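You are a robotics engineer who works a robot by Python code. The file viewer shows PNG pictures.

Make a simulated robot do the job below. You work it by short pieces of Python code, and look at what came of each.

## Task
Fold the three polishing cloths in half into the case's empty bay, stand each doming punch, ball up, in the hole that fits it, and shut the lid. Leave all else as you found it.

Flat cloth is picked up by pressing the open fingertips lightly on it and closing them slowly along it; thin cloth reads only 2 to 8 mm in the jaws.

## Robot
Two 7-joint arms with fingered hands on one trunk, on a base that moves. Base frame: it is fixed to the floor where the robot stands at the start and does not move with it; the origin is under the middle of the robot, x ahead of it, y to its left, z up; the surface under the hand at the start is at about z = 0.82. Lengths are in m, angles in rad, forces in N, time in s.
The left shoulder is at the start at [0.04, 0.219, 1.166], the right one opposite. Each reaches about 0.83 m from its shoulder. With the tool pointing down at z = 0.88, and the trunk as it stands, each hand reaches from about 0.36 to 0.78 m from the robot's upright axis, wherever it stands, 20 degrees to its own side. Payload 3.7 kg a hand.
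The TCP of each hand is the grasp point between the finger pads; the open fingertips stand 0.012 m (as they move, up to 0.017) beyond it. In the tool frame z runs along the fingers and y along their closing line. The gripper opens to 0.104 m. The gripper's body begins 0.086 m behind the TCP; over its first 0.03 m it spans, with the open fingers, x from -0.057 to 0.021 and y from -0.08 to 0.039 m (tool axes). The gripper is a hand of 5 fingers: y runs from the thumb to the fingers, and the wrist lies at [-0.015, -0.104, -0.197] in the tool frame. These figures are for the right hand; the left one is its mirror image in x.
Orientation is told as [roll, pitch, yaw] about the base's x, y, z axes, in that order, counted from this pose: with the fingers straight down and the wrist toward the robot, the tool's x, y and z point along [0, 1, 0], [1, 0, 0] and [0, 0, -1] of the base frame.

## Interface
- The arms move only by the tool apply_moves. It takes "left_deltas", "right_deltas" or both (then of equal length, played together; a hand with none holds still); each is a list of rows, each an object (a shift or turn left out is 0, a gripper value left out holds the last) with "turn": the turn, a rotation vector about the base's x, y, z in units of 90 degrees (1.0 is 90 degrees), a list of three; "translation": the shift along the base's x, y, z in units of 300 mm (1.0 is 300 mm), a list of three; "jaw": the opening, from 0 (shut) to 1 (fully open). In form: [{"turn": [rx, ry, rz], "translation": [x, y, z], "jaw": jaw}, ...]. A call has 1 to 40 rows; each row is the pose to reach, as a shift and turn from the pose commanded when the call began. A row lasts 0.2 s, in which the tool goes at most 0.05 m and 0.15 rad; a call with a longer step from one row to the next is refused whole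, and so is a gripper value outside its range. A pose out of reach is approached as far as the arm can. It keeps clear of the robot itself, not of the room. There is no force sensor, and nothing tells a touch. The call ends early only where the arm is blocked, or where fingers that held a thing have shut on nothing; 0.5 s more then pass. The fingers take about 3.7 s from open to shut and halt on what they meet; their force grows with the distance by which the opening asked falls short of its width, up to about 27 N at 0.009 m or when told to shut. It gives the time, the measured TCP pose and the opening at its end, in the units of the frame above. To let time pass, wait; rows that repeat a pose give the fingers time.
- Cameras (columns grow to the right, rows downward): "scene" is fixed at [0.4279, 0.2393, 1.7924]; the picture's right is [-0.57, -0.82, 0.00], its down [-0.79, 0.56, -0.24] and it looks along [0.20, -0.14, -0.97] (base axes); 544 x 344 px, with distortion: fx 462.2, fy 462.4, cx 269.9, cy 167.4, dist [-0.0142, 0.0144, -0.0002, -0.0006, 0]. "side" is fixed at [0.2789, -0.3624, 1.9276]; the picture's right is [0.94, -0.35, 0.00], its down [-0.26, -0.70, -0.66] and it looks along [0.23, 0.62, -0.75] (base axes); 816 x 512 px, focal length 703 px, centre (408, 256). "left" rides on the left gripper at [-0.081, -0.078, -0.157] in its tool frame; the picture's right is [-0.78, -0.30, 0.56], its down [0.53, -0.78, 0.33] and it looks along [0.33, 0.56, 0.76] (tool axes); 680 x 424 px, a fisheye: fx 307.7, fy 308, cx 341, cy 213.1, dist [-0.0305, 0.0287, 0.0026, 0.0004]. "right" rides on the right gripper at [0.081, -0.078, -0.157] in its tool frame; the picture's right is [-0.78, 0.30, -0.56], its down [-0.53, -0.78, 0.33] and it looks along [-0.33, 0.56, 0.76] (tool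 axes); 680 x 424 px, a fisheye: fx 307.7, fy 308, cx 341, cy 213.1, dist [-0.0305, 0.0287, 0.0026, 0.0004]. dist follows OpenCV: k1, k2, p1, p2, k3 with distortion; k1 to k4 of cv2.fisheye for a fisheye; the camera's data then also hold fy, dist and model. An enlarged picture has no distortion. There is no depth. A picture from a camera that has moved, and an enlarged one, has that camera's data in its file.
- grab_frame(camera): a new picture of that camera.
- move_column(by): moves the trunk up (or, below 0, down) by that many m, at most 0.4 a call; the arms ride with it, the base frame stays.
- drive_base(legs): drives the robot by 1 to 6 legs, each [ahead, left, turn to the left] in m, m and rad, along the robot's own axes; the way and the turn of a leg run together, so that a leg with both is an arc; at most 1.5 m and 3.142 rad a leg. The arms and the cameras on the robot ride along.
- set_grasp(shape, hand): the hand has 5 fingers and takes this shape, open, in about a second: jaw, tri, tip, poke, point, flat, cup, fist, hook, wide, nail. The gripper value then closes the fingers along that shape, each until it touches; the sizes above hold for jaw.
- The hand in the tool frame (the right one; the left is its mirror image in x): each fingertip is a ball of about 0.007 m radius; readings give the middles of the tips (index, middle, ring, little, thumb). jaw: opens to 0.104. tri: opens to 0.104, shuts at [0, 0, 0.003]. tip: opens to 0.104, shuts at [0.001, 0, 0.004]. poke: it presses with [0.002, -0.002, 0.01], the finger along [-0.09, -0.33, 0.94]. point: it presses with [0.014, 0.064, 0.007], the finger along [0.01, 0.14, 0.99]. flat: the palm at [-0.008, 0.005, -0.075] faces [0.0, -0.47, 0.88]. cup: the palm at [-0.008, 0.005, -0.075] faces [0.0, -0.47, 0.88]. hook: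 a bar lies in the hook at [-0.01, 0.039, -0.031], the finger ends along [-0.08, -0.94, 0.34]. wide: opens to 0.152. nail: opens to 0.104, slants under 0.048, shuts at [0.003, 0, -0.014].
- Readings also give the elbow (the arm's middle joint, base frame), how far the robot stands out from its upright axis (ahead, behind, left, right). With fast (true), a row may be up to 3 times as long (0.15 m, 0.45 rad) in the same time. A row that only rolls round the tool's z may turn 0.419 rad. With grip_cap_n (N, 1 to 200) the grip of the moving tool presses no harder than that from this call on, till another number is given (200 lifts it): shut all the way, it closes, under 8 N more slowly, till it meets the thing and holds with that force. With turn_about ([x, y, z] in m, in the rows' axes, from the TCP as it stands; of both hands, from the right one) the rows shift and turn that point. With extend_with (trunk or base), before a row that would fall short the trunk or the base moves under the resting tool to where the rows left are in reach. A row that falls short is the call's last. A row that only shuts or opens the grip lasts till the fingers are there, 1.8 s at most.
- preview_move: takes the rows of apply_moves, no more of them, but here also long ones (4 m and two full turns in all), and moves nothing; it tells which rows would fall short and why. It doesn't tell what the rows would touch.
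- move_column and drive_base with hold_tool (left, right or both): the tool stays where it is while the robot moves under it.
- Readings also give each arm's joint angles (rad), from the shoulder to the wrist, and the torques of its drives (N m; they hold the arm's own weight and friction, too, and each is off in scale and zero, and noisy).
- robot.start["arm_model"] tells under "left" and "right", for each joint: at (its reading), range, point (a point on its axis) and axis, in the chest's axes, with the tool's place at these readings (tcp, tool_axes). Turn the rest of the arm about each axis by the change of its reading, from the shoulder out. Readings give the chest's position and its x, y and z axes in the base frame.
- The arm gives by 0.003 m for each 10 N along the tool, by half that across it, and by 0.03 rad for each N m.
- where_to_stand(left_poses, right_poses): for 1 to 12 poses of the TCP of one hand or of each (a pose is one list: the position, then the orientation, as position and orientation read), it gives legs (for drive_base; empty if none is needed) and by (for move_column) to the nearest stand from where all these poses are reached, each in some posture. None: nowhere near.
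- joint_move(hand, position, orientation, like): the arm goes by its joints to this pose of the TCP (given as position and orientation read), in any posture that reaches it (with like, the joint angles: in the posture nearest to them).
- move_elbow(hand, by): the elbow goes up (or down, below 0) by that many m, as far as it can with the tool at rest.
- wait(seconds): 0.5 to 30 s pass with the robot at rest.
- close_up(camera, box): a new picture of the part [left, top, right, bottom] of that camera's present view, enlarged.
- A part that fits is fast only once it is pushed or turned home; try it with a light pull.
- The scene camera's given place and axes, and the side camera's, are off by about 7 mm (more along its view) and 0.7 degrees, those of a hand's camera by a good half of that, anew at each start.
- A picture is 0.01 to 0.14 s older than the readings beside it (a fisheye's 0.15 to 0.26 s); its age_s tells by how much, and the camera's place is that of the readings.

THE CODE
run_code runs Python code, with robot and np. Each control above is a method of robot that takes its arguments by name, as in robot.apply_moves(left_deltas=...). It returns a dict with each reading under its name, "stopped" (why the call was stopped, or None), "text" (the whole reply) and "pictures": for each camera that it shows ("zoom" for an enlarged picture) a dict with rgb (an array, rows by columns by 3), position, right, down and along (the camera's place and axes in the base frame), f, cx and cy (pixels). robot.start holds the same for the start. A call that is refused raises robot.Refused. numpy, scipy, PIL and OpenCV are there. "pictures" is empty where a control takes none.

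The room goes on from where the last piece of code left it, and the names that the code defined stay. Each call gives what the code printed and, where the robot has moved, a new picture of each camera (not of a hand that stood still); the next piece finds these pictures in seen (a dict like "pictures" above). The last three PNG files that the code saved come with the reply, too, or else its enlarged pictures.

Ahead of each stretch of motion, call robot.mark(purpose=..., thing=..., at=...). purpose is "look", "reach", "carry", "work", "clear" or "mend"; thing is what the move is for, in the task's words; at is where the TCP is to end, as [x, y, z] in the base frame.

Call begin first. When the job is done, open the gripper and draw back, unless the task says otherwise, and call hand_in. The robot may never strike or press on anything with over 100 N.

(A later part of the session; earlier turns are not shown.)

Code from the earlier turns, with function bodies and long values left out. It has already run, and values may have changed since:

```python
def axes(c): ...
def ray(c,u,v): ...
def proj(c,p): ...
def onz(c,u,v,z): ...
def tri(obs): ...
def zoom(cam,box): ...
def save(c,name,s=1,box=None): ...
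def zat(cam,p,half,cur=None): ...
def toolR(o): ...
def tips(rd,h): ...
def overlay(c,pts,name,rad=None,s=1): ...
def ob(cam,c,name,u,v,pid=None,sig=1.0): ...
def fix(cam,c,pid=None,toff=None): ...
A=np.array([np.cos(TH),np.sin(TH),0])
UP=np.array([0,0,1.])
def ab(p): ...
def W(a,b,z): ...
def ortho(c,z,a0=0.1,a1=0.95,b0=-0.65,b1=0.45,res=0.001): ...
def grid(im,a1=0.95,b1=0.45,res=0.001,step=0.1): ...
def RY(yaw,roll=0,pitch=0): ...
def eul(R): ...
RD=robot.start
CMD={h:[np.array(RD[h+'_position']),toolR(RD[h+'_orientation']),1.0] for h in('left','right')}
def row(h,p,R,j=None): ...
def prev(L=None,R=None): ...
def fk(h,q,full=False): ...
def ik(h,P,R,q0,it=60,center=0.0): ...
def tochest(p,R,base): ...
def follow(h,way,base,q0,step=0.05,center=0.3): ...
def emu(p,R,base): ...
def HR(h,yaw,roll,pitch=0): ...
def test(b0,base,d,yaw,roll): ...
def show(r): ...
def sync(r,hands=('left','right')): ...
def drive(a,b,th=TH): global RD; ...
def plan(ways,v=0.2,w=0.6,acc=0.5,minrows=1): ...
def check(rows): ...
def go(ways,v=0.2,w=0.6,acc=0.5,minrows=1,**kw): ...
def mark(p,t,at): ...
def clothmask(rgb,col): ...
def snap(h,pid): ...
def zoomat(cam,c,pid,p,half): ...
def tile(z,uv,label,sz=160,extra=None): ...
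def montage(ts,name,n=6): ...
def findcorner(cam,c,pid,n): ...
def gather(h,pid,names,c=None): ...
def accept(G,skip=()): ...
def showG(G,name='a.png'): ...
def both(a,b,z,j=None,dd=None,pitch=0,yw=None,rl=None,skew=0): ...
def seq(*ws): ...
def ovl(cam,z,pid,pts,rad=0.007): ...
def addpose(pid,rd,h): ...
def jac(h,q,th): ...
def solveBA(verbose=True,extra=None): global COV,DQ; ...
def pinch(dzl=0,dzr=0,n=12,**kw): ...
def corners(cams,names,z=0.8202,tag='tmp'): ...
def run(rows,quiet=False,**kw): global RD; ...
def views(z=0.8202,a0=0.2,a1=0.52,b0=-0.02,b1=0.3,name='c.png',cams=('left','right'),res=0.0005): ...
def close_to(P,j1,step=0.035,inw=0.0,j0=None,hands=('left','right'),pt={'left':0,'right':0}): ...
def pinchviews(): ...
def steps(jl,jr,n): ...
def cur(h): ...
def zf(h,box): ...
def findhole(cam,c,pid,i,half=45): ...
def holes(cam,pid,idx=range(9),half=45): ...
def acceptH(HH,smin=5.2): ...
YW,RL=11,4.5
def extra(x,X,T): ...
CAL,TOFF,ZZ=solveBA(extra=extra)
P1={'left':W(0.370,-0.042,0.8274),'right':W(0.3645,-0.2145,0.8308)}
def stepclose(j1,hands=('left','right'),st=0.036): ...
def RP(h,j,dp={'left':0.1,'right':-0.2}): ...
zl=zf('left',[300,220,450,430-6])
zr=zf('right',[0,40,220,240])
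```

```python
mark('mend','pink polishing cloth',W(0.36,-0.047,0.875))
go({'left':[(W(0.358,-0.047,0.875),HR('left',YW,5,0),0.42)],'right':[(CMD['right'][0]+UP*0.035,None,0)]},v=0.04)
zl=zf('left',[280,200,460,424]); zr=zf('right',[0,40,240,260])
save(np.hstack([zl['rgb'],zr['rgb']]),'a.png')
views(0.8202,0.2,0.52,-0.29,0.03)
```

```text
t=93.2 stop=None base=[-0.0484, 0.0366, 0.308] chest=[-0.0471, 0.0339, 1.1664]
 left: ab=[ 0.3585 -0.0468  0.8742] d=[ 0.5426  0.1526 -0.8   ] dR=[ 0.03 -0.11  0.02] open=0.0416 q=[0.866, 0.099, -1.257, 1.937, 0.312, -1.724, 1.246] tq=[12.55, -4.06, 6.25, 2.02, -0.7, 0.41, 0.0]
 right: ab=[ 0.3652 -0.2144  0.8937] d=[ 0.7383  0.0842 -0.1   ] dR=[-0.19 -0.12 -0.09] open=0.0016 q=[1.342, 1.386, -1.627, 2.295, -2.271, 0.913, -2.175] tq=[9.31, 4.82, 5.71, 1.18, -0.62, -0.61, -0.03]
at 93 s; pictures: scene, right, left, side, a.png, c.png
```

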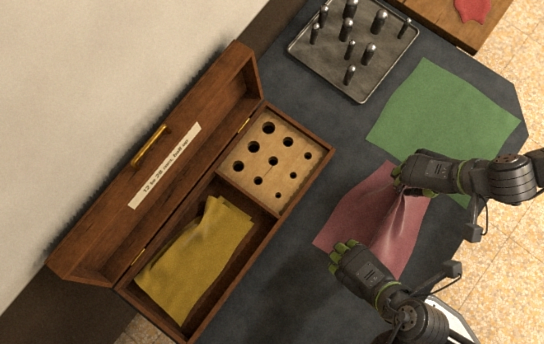

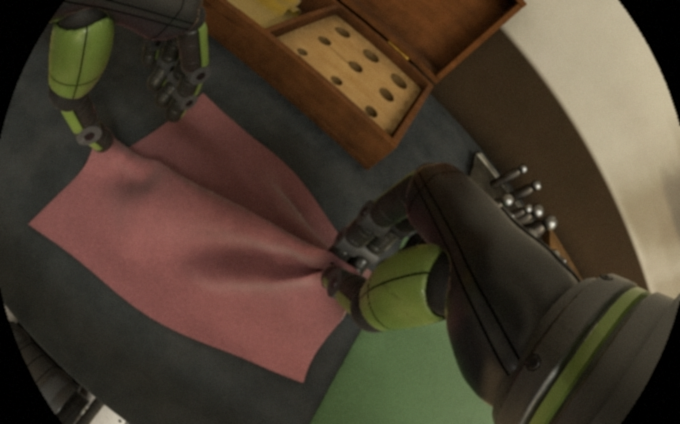

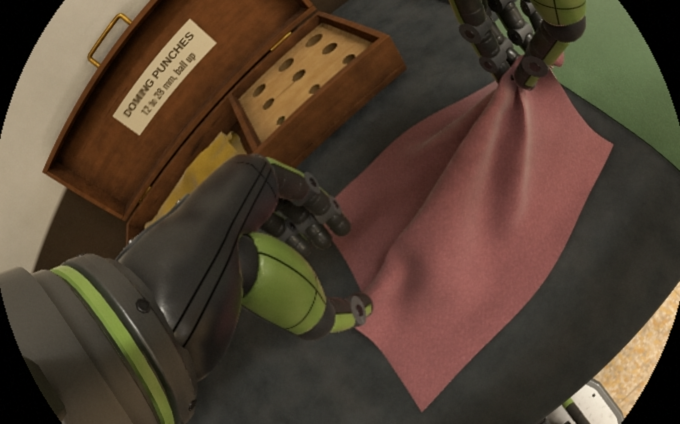

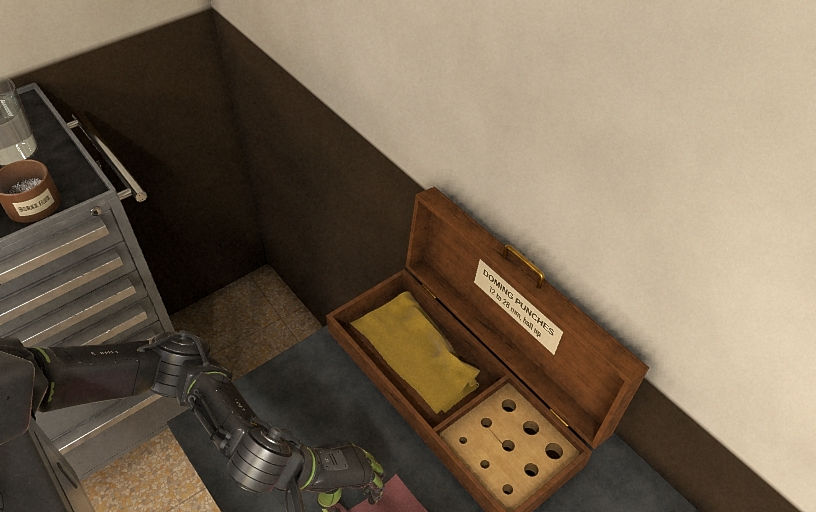

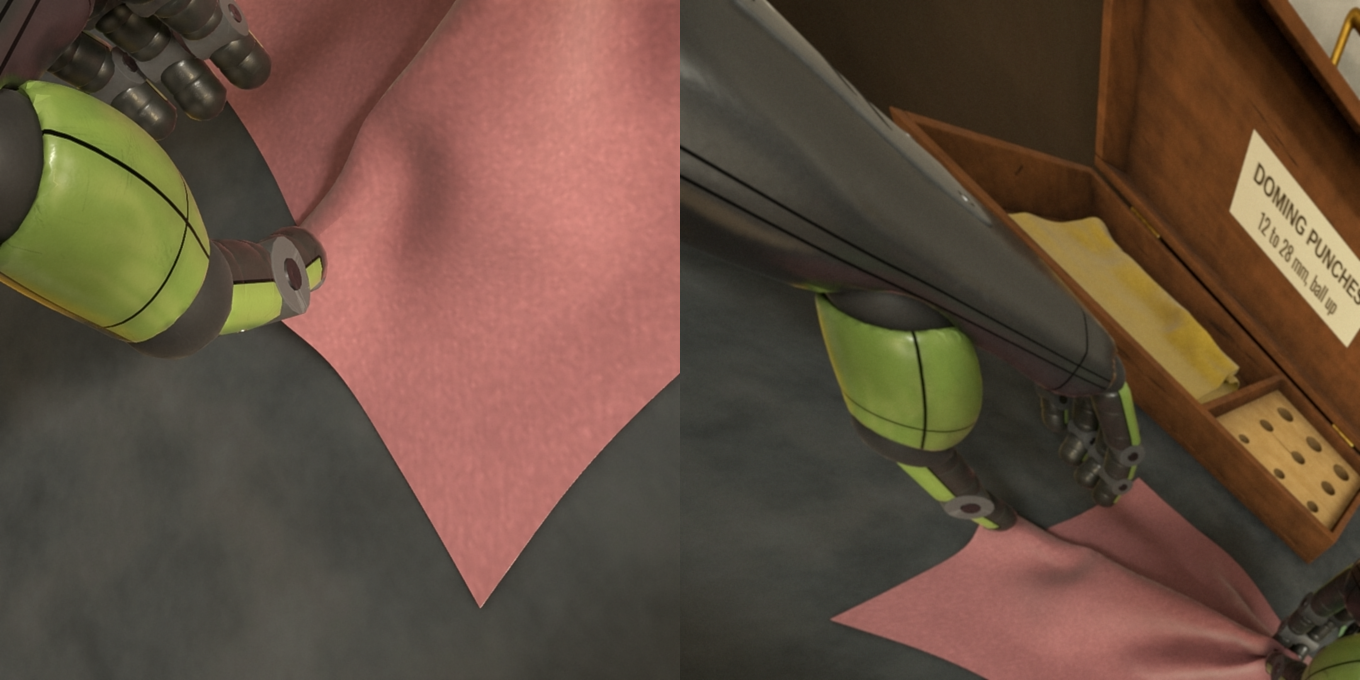

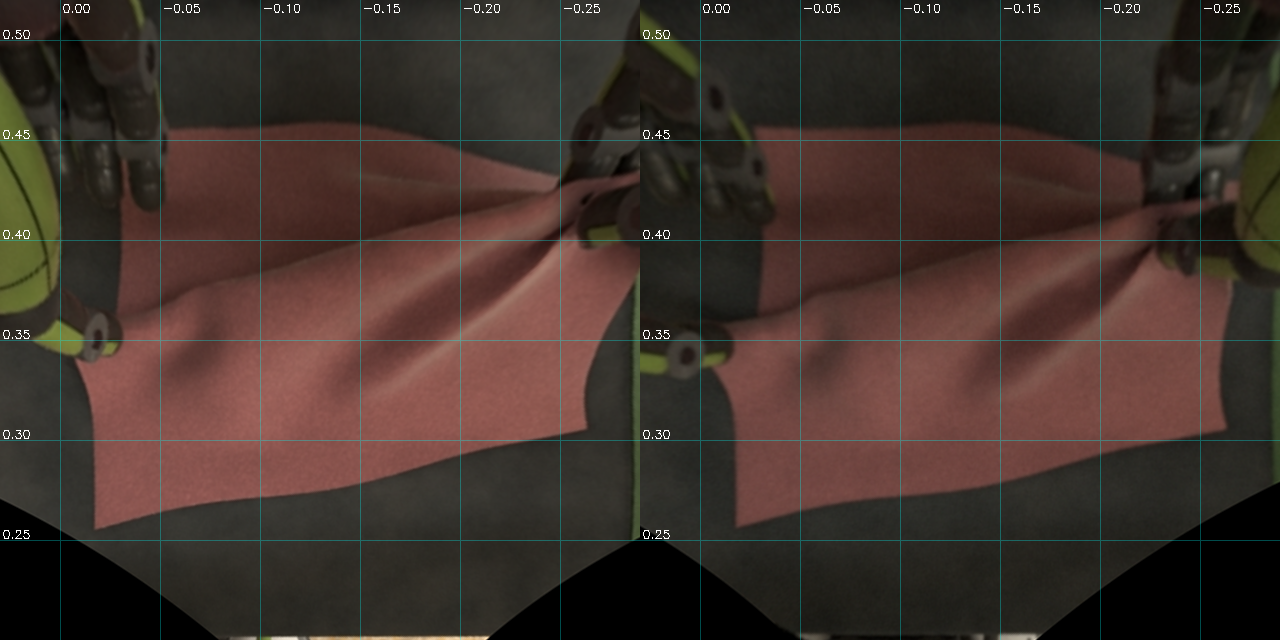

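```python
mark('mend','pink polishing cloth',W(0.359,-0.053,0.828))
P1['left']=W(0.359,-0.053,0.8276); Rl=HR('left',YW,5,1.2)
go({'left':[(P1['left']+UP*0.025,Rl,0.44),(P1['left'],Rl,0.44)]},v=0.05)
run({'left':[(P1['left']-A*0.004*(i+1)/11,Rl,max(0,0.44-0.04*(i+1))) for i in range(11)]})
print(RD['left_fingertips'])
pinchviews()
```

```text
t=95.2 stop=None base=[-0.0484, 0.0366, 0.308] chest=[-0.0475, 0.0339, 1.1664]
 left: ab=[ 0.3601 -0.053   0.8296] d=[ 1.1291 -0.0283  2.    ] dR=[-0.17 -0.42  0.02] open=0.0452 q=[0.815, 0.108, -1.316, 1.85, 0.265, -1.607, 1.264] tq=[9.73, -2.92, 4.43, 1.6, -0.3, 0.24, 0.04]
 right: ab=[ 0.3652 -0.2144  0.8936] d=[ 0.7383  0.0842 -0.2   ] dR=[-0.19 -0.12 -0.09] open=0.0016 q=[1.342, 1.386, -1.627, 2.293, -2.271, 0.911, -2.175] tq=[8.98, 3.72, 5.77, 1.41, -0.67, -0.54, -0.04]
t=98.5 stop=None base=[-0.0484, 0.0366, 0.308] chest=[-0.0474, 0.0338, 1.1664]
 left: ab=[ 0.3567 -0.0534  0.8299] d=[ 1.6543 -0.383   2.3   ] dR=[-0.18 -0.31 -0.09] open=0.0068 q=[0.812, 0.105, -1.318, 1.859, 0.264, -1.618, 1.267] tq=[8.48, -2.29, 3.39, 1.67, -0.08, -0.14, -0.04]
 right: ab=[ 0.3652 -0.2143  0.8935] d=[ 0.6736  0.2099 -0.3   ] dR=[-0.19 -0.12 -0.09] open=0.0016 q=[1.342, 1.386, -1.627, 2.293, -2.271, 0.911, -2.175] tq=[9.4, 4.8, 5.66, 1.22, -0.85, -0.53, -0.01]
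[[-0.01, 0.0099, 0.0032], [0.0113, 0.0115, 0.0028], [0.0276, 0.0062, 0.001], [0.0436, 0.0089, -0.0113], [-0.0032, -0.0009, -0.0006]]
at 99 s; pictures: scene, left, side, a.png, b.png
```

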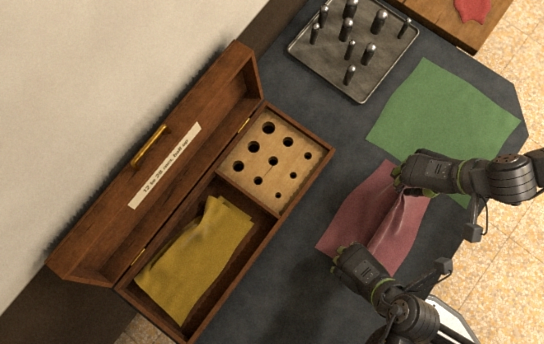

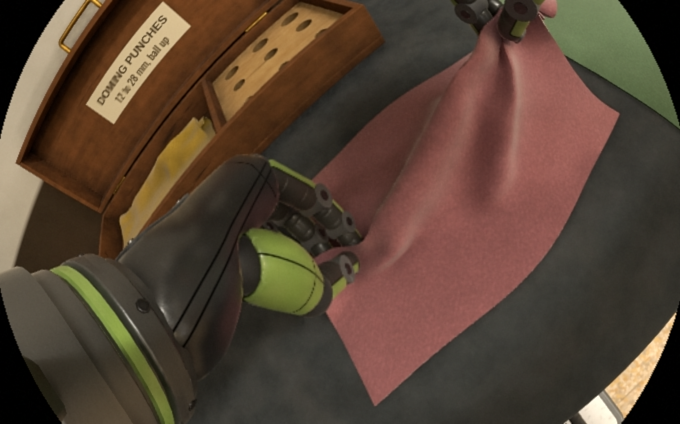

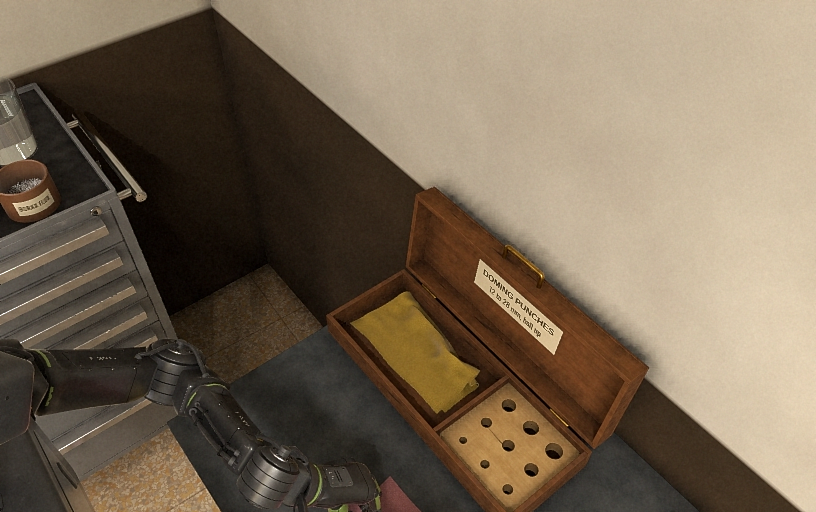

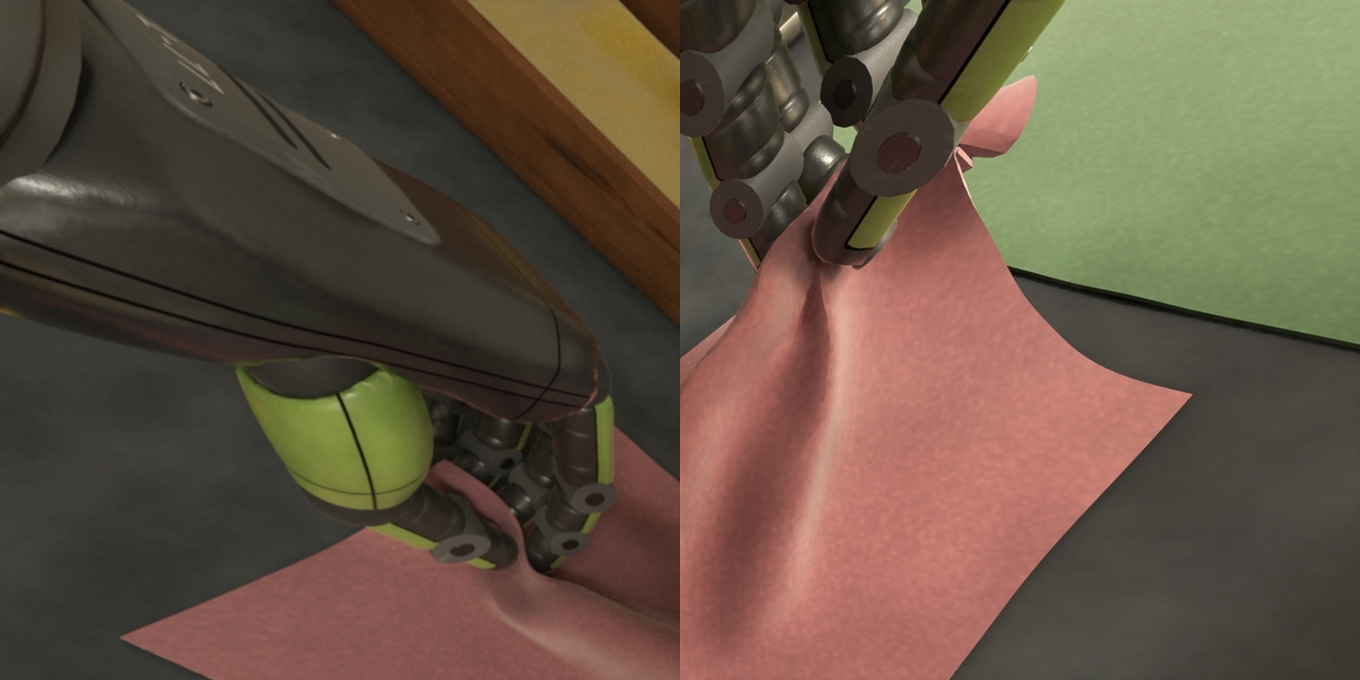

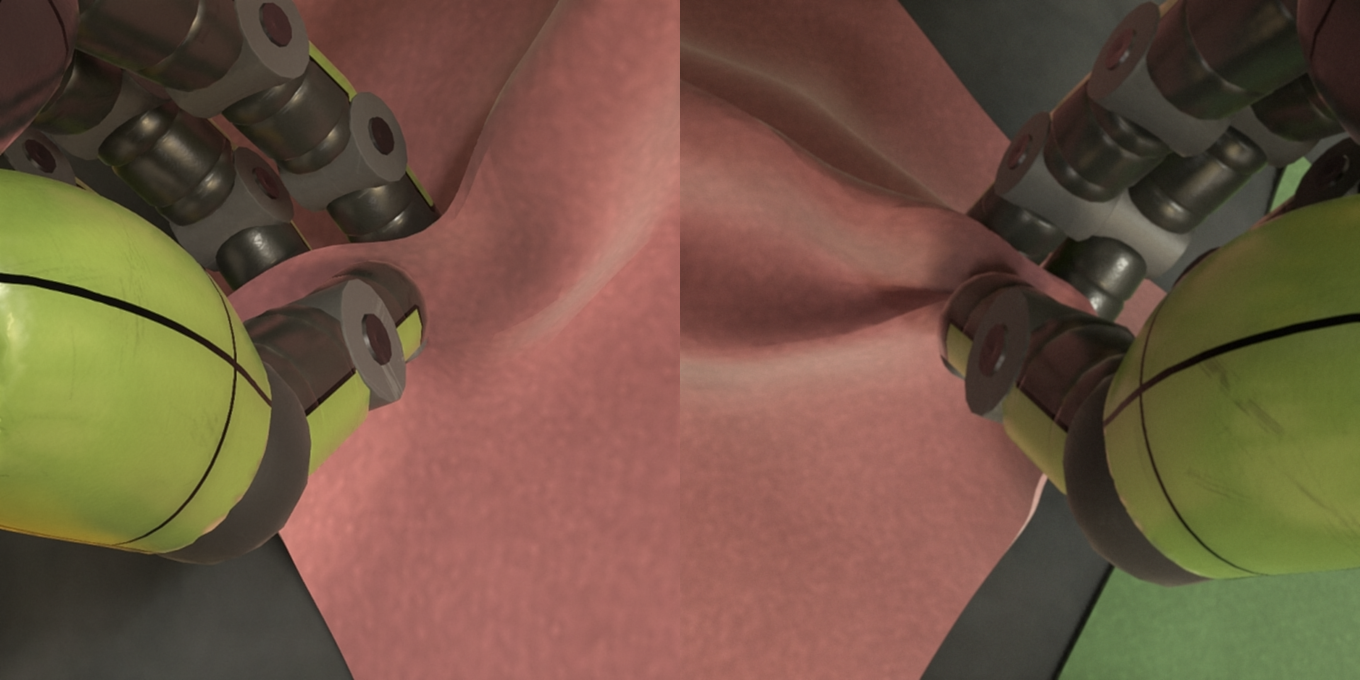

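```python
mark('carry','pink polishing cloth',W(0.46,0.11,0.98))
YW,RL=10,6
w0={'left':(W(0.357,-0.048,0.868),HR('left',YW,RL),0),'right':(W(0.364,-0.2135,0.903),HR('right',YW,RL),0)}
go(seq(w0,both(0.372,-0.115,0.945,0,dd=0.085),both(0.41,0.0,0.98,0,dd=0.085),both(0.46,0.115,0.98,0,dd=0.085)),v=0.12)
zl=zf('left',[300,50,600,390]); zr=zf('right',[40,50,380,350])
```

```text
t=103.5 stop=None base=[-0.0484, 0.0366, 0.308] chest=[-0.0465, 0.0369, 1.1661]
 left: ab=[0.46   0.1997 0.9788] d=[-0.049  -0.3474 -1.2   ] dR=[-0.16  0.21 -0.18] open=0.0004 q=[1.072, 0.791, -0.915, 2.025, 0.935, -1.471, 0.866] tq=[14.09, 1.78, 7.57, 0.27, -0.76, 0.36, 0.0]
 right: ab=[0.4599 0.0291 0.9799] d=[-0.088  -0.8999 -0.1   ] dR=[0.12 0.06 0.1 ] open=0.0012 q=[1.555, 0.517, -1.522, 1.913, -2.159, 1.316, -1.82] tq=[16.64, 2.73, 6.48, 0.26, -1.07, -0.31, -0.06]
at 104 s; pictures: scene, right, left, side, 361_zoom.png, 362_zoom.png
```

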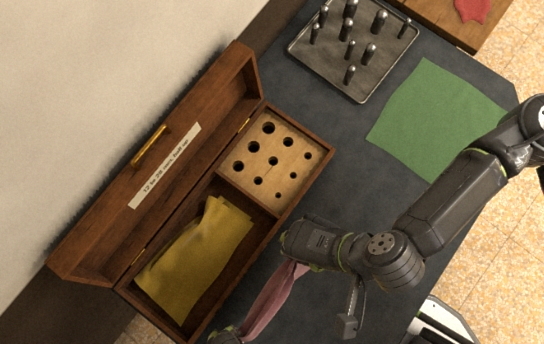

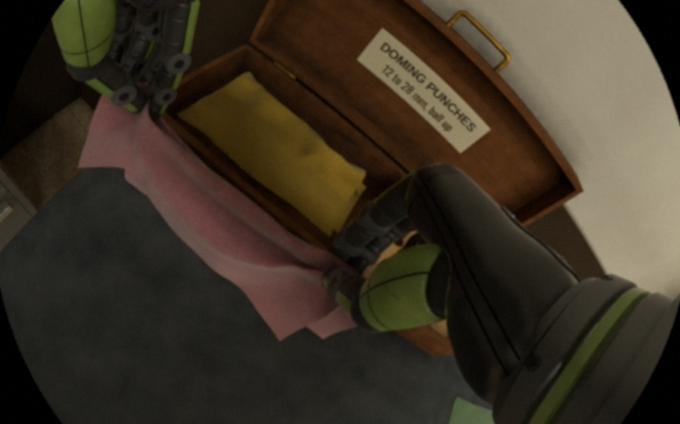

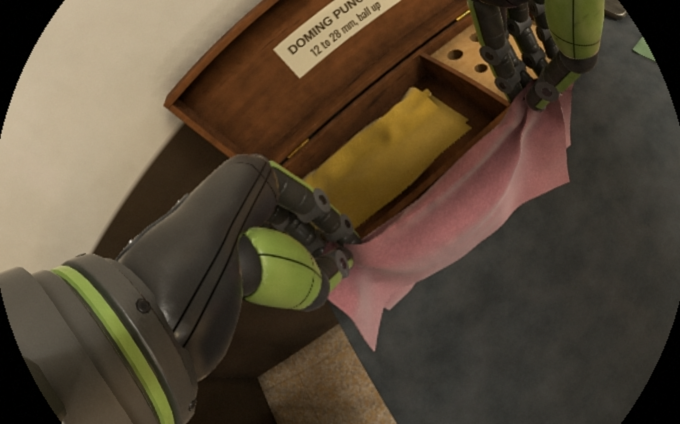

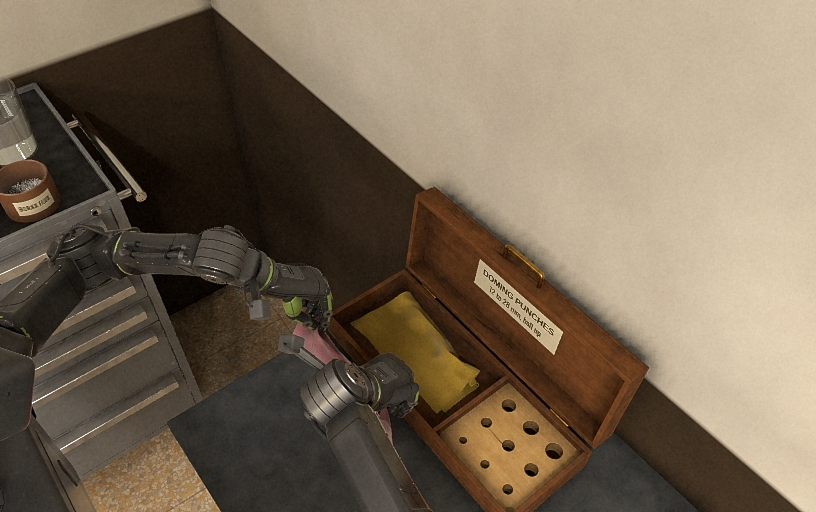

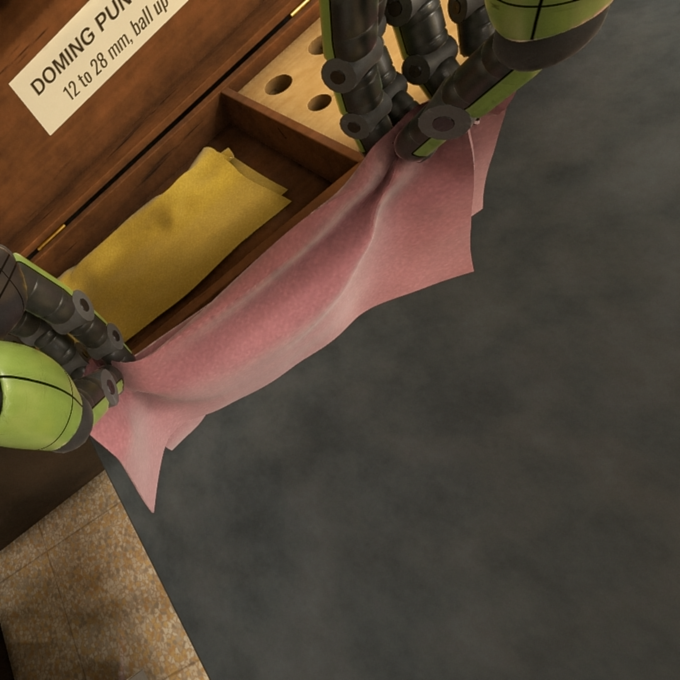

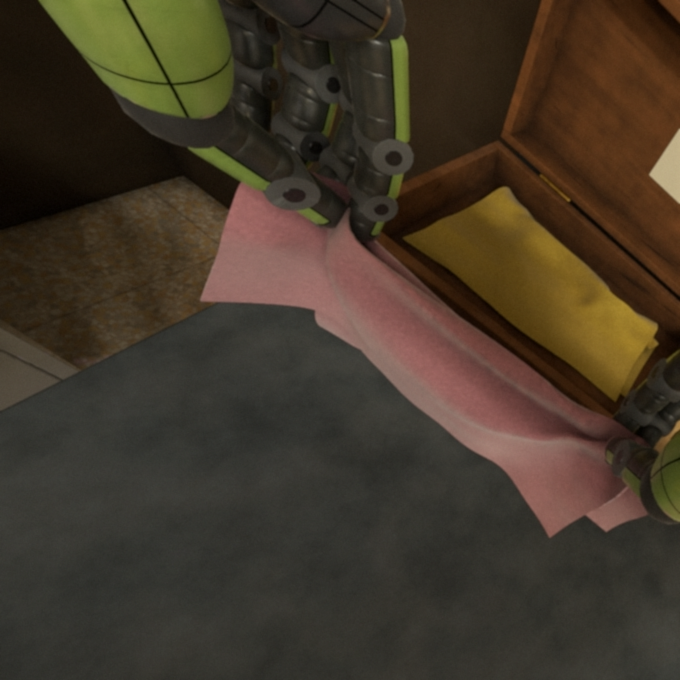

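```python
BC=0.127
mark('carry','pink polishing cloth',W(0.646,BC,0.868))
go(seq(both(0.508,BC,0.942,0),both(0.57,BC,0.917,0),both(0.62,BC,0.887,0),both(0.646,BC,0.868,0)),v=0.1)
views(0.84,0.48,0.76,-0.06,0.31,cams=('left','right'))
```

```text
t=107.4 stop=None base=[-0.0484, 0.0366, 0.308] chest=[-0.0452, 0.0376, 1.1662]
 left: ab=[0.6463 0.2127 0.8668] d=[ 0.2655  0.7228 -1.2   ] dR=[-0.22  0.26 -0.18] open=0.0004 q=[1.117, 0.405, -0.969, 1.016, 0.908, -1.026, 0.332] tq=[18.95, 1.19, 6.35, 1.43, -0.57, 0.77, -0.13]
 right: ab=[0.6461 0.0422 0.8675] d=[ 0.1313  0.2009 -0.5   ] dR=[0.11 0.19 0.1 ] open=0.0004 q=[1.377, 0.124, -1.553, 0.841, -2.039, 0.85, -2.414] tq=[21.58, 3.61, 3.98, 0.72, -1.01, -0.45, -0.06]
at 107 s; pictures: scene, right, left, side, c.png
```

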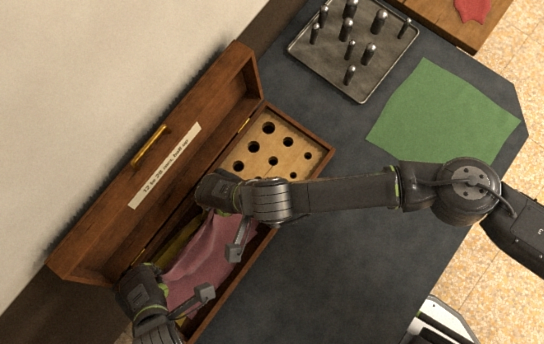

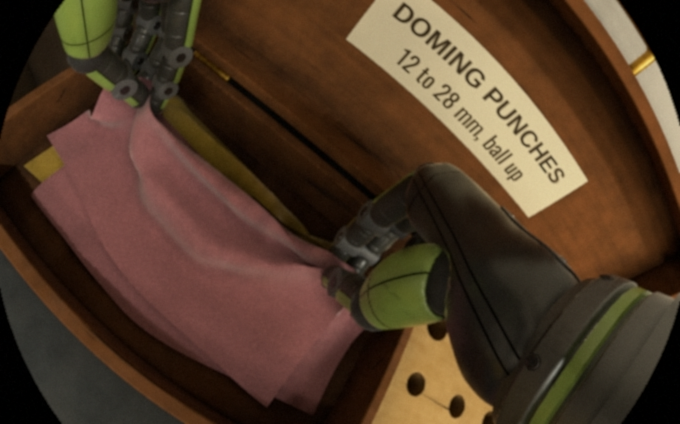

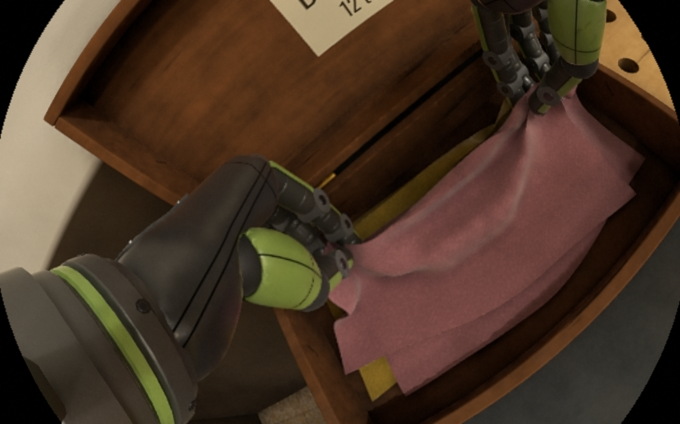

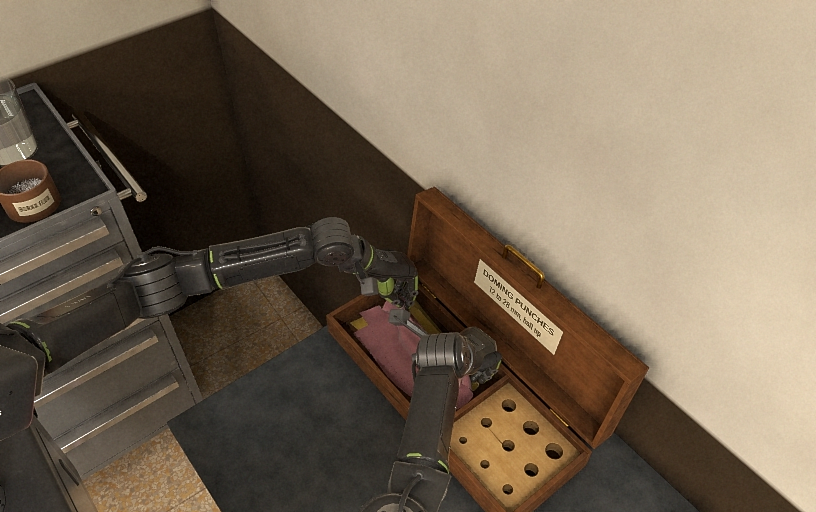

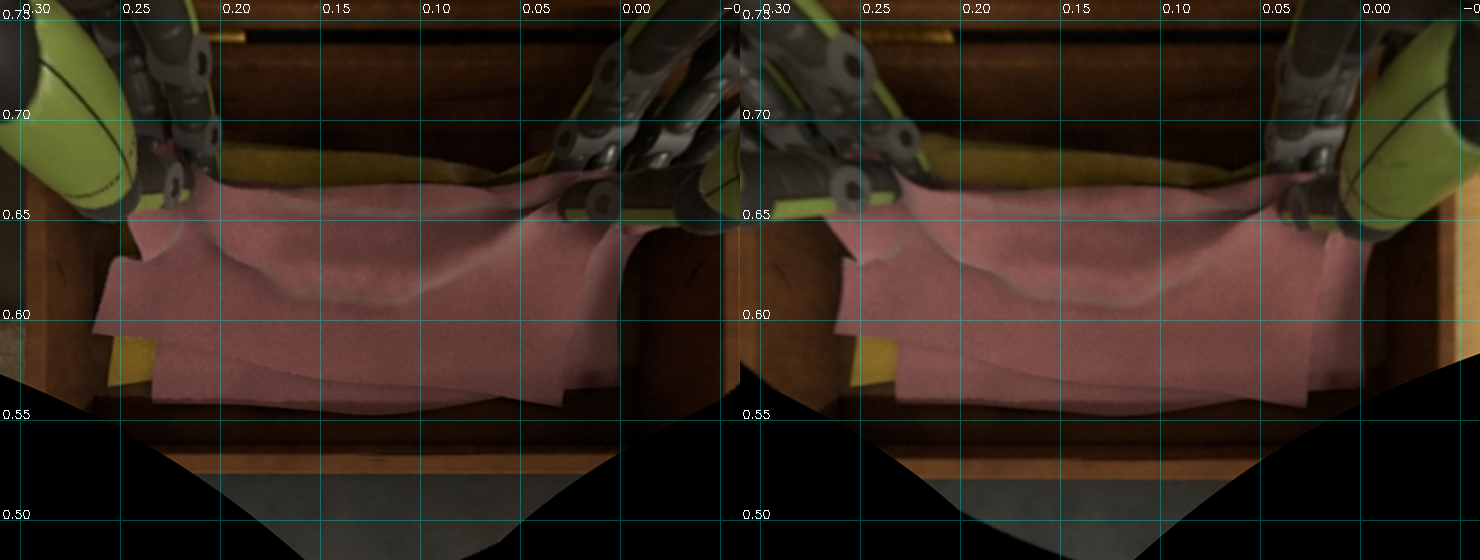

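```python
zl1=zf('left',[320,310,440,424]); zr1=zf('right',[0,100,120,220]); zl2=zf('left',[560,110,680,230]); zr2=zf('right',[230,310,350,424])
save(np.hstack([zl1['rgb'],zr1['rgb']]),'a.png'); save(np.hstack([zl2['rgb'],zr2['rgb']]),'b.png')
zs=zf('side',[335,280,425,370]); save(zs,'c.png')
```

```text
at 107 s; pictures: a.png, b.png, c.png
```

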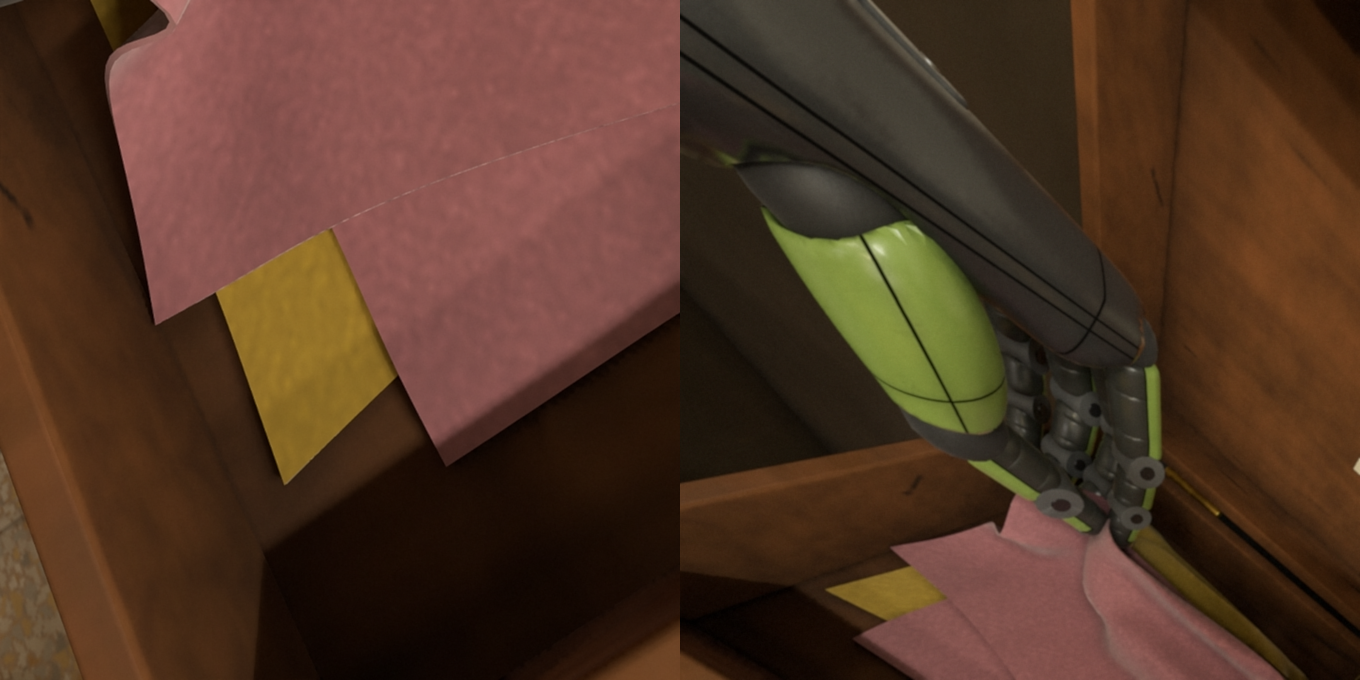

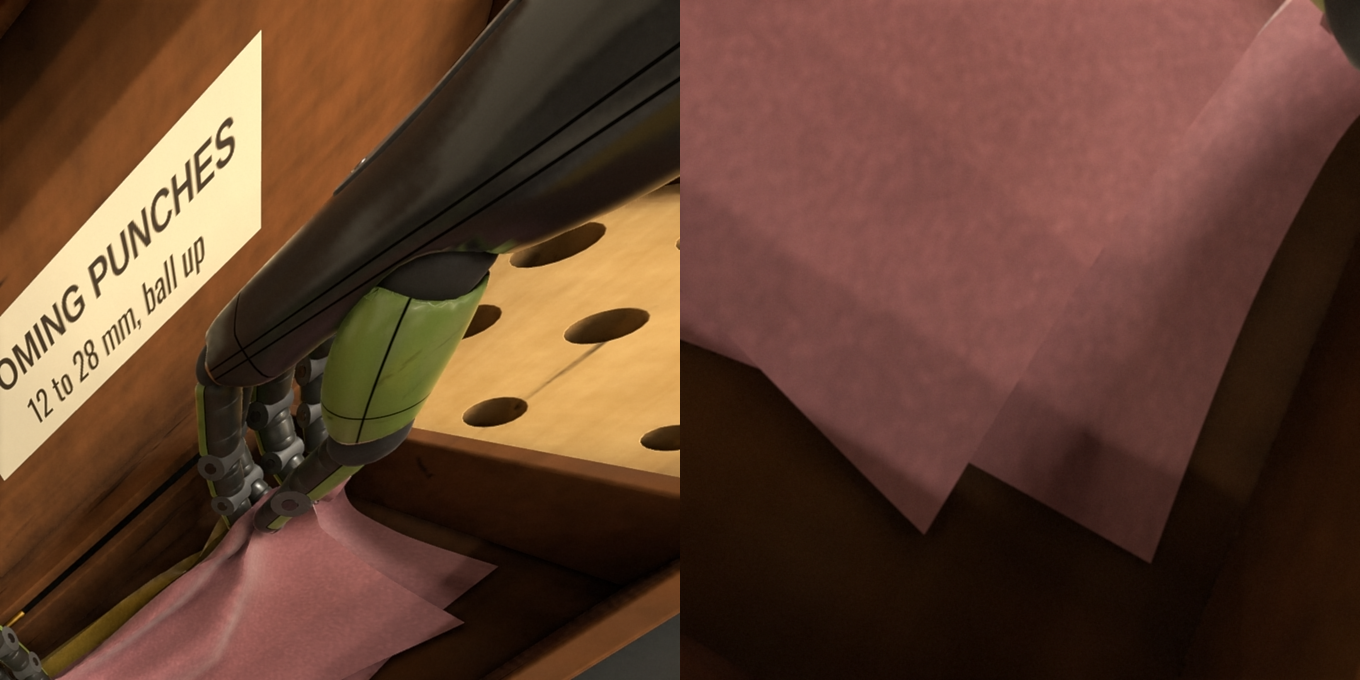

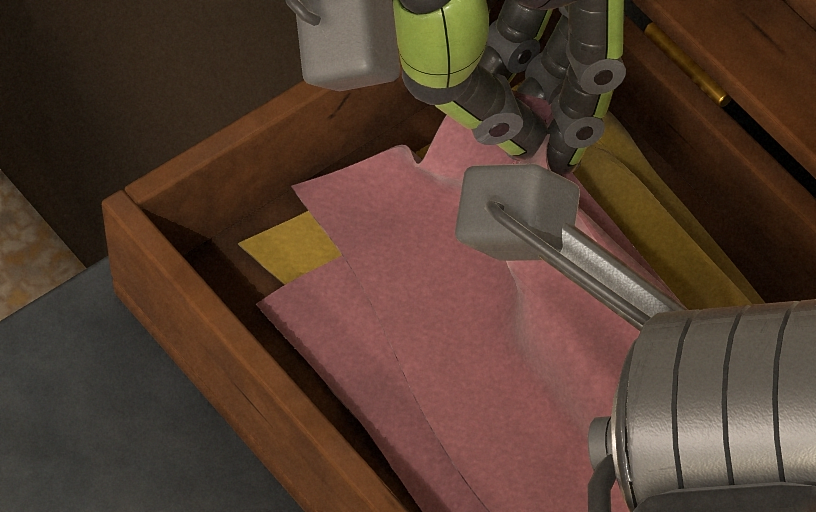

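```python
for n,a,b,c in(('pink top L',(155,325),(211,547),(291.5,186)),('yellow L',(284,486),(146,590),(238,244)),('pink bot L',(446,466),(174,637),(256,305))):
    p,e=tri([(zl1,*a),(zr1,*b),(zs,*c)]); print(n,ab(p),e)
for n,a,b in(('pink top R',(464,622),(244,534)),('pink bot R',(498,566),(472,563))):
    p,e=tri([(zl2,*a),(zr2,*b)]); print(n,ab(p),e)
p,e=tri([(zl1,265,552),(zr1,72,600),(zs,186,228)]); print('floor~',ab(p),e)
print(TOFF['tl'],TOFF['tr'])
print([ab(t) for t in tips(RD,'left')+TOFF['tl'][:3]])
```

```text
pink top L [0.5946 0.2682 0.834 ] [0.0009 0.0004 0.0011]
yellow L [0.5672 0.2608 0.8324] [0.0008 0.0003 0.001 ]
pink bot L [0.5585 0.2381 0.831 ] [0.0009 0.0007 0.0009]
pink top R [0.5564 0.0245 0.8327] [0.0004 0.0004]
pink bot R [ 0.5671 -0.0082  0.8301] [0.0003 0.0003]
floor~ [0.5564 0.2699 0.8338] [0.0064 0.0056 0.0063]
[ 0.0005  0.0012  0.0049  0.0115 -0.0048 -0.0063] [ 0.0019 -0.0028 -0.0003 -0.0054 -0.0046 -0.002 ]
[array([0.6581, 0.2032, 0.8679]), array([0.6557, 0.2235, 0.8658]), array([0.6529, 0.2411, 0.8686]), array([0.6581, 0.2555, 0.8788]), array([0.6512, 0.2119, 0.8722])]
at 107 s; pictures: none, as the robot has not moved
```

```python
mark('mend','pink polishing cloth',W(0.63,0.218,0.905))
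Rl=HR('left',33,6,12)
go({'left':[(W(0.646,0.212,0.866),None,0.16),(W(0.652,0.212,0.893),None,0.24),(W(0.648,0.215,0.912),HR('left',18,6,4),0.2),(W(0.628,0.219,0.905),Rl,0.04)]},v=0.07)
print(RD['left_fingertips'])
views(0.835,0.48,0.76,-0.06,0.31,cams=('left','right'))
save(zf('right',[0,40,240,280]),'a.png')
```

```text
t=111.8 stop=None base=[-0.0484, 0.0366, 0.308] chest=[-0.0451, 0.0378, 1.1661]
 left: ab=[0.6279 0.22   0.9038] d=[-0.094   0.9828 -1.2   ] dR=[-0.26  0.16 -0.03] open=0.0048 q=[1.302, 0.279, -0.923, 0.658, 1.185, -1.3, -0.297] tq=[20.9, -0.61, 4.9, 1.91, 0.09, 0.48, -0.04]
 right: ab=[0.6463 0.0417 0.867 ] d=[ 0.2947 -0.2717 -1.    ] dR=[ 0.12  0.06 -0.01] open=0.0004 q=[1.377, 0.126, -1.553, 0.843, -2.04, 0.85, -2.412] tq=[21.62, 1.59, 4.68, 0.88, -0.53, -0.68, -0.01]
[[-0.0066, 0.0091, 0.0038], [0.011, 0.0088, 0.0037], [0.027, 0.0092, -0.0009], [0.0427, 0.0122, -0.0121], [-0.0002, -0.0104, 0.0023]]
at 112 s; pictures: scene, left, side, c.png, a.png
```

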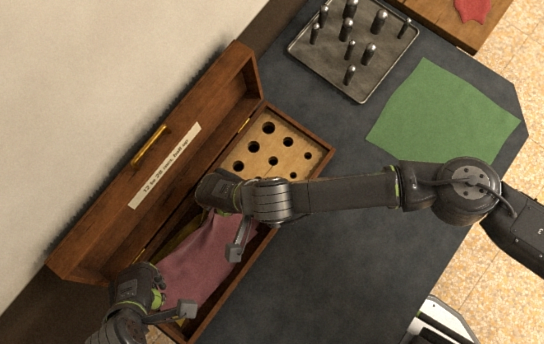

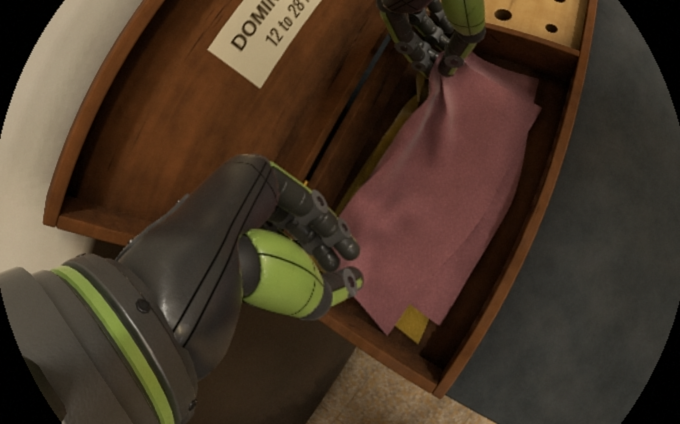

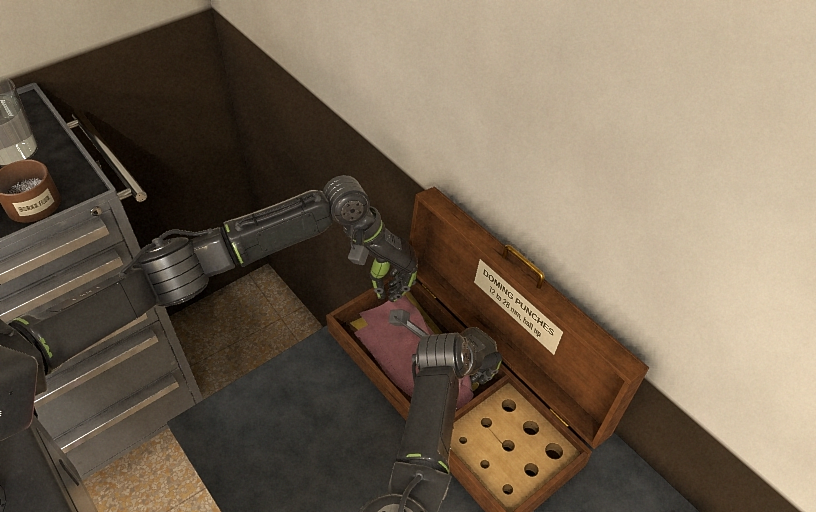

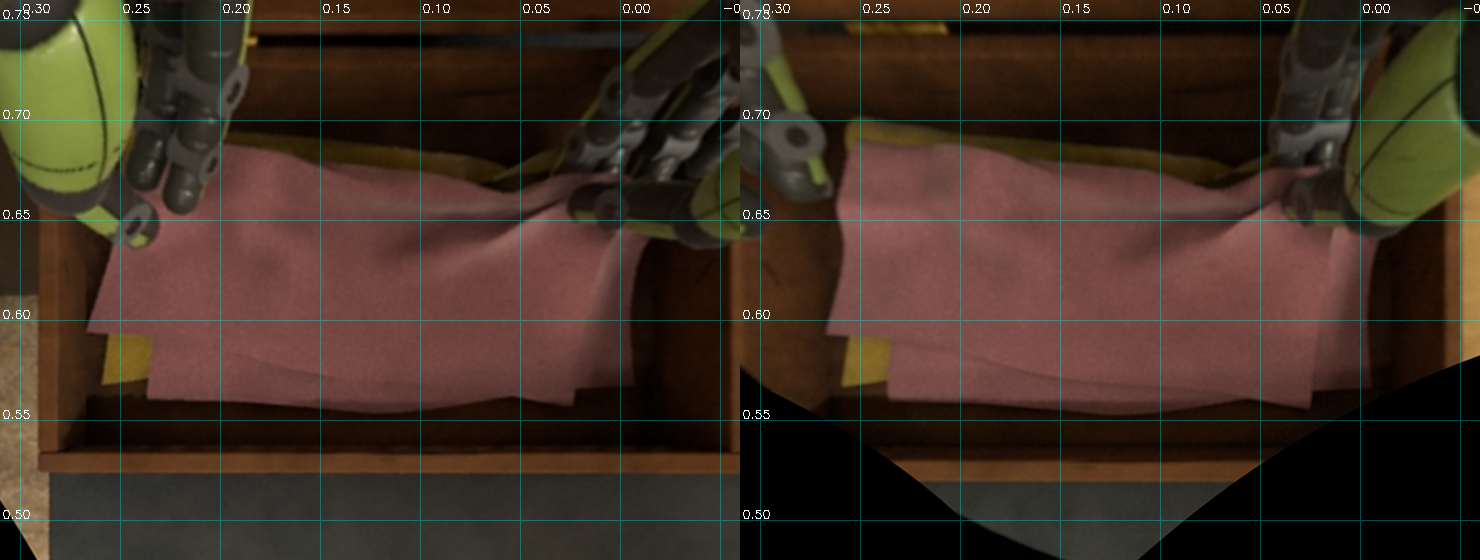

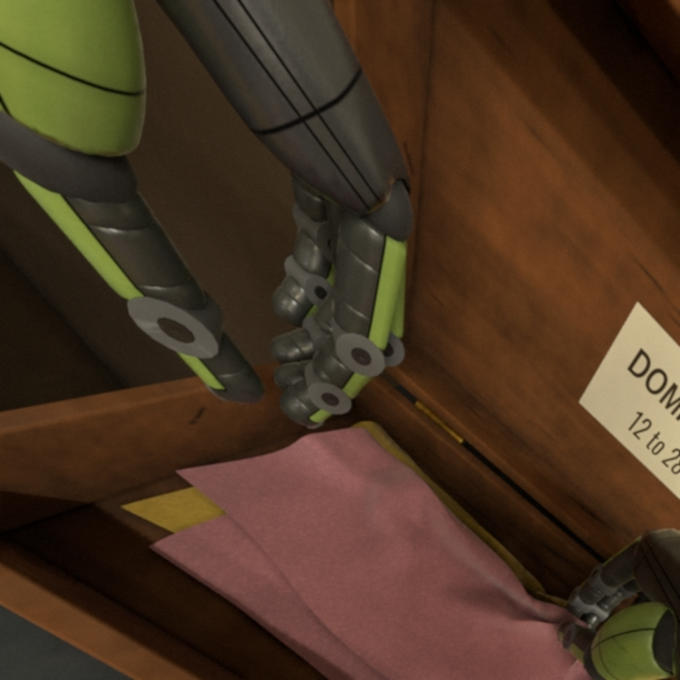

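```python
Rl=HR('left',33,6,9)
ft=np.array(RD['left_fingertips'])@Rl.T; print([ab(f) for f in ft])
off=jac('left',np.array(RD['left_joint angles']),0.308)@DQ['left']; print(off)
zt=0.832+0.007-ft[:,2].min()-off[2]; print(zt)
mark('mend','pink polishing cloth',W(0.612,0.207,zt))
go({'left':[(W(0.630,0.219,zt+0.02),Rl,0.04),(W(0.630,0.219,zt-0.001),Rl,0.04)]},v=0.06)
go({'left':[(W(0.612,0.208,zt-0.0005),Rl,0.04)]},v=0.025)
views(0.833,0.48,0.76,-0.06,0.31,cams=('left','right'))
save(zf('right',[0,40,240,280]),'a.png')
```

```text
[array([ 0.0033, -0.0105, -0.0045]), array([ 0.0124,  0.0045, -0.0061]), array([ 0.022 ,  0.0178, -0.0033]), array([0.0349, 0.0295, 0.0056]), array([-0.0092,  0.0054, -0.0006])]
[ 0.0006  0.0021  0.0052  0.0116 -0.0057 -0.0062]
0.839910931040111
t=114.0 stop=None base=[-0.0484, 0.0366, 0.308] chest=[-0.0452, 0.0375, 1.1662]
 left: ab=[0.6301 0.2193 0.8386] d=[ 0.0958  0.2797 -0.3109] dR=[ 0.12  0.08 -0.11] open=0.0048 q=[1.189, 0.269, -0.899, 0.625, 1.171, -1.143, -0.368] tq=[18.53, 0.36, 3.84, 2.02, 0.01, 0.42, 0.05]
 right: ab=[0.6461 0.0416 0.8672] d=[ 0.1383 -0.4315 -0.8   ] dR=[ 0.12  0.06 -0.01] open=0.0004 q=[1.377, 0.126, -1.553, 0.841, -2.04, 0.85, -2.412] tq=[21.34, 1.15, 5.05, 0.65, -0.45, -0.67, -0.07]
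t=115.8 stop=None base=[-0.0484, 0.0366, 0.308] chest=[-0.0455, 0.0375, 1.1663]
 left: ab=[0.6117 0.2085 0.8402] d=[-0.2849  0.4817  0.7891] dR=[-0.07  0.01  0.03] open=0.0044 q=[1.147, 0.346, -0.962, 0.826, 1.183, -1.15, -0.232] tq=[16.16, 0.12, 4.46, 1.65, 0.14, 0.13, 0.0]
 right: ab=[0.6461 0.0417 0.8671] d=[ 0.0737 -0.3058 -0.9   ] dR=[ 0.12  0.06 -0.01] open=0.0004 q=[1.377, 0.124, -1.553, 0.84, -2.039, 0.85, -2.414] tq=[21.24, 0.82, 4.8, 0.74, -0.46, -0.69, 0.01]
at 116 s; pictures: scene, left, side, c.png, a.png
```

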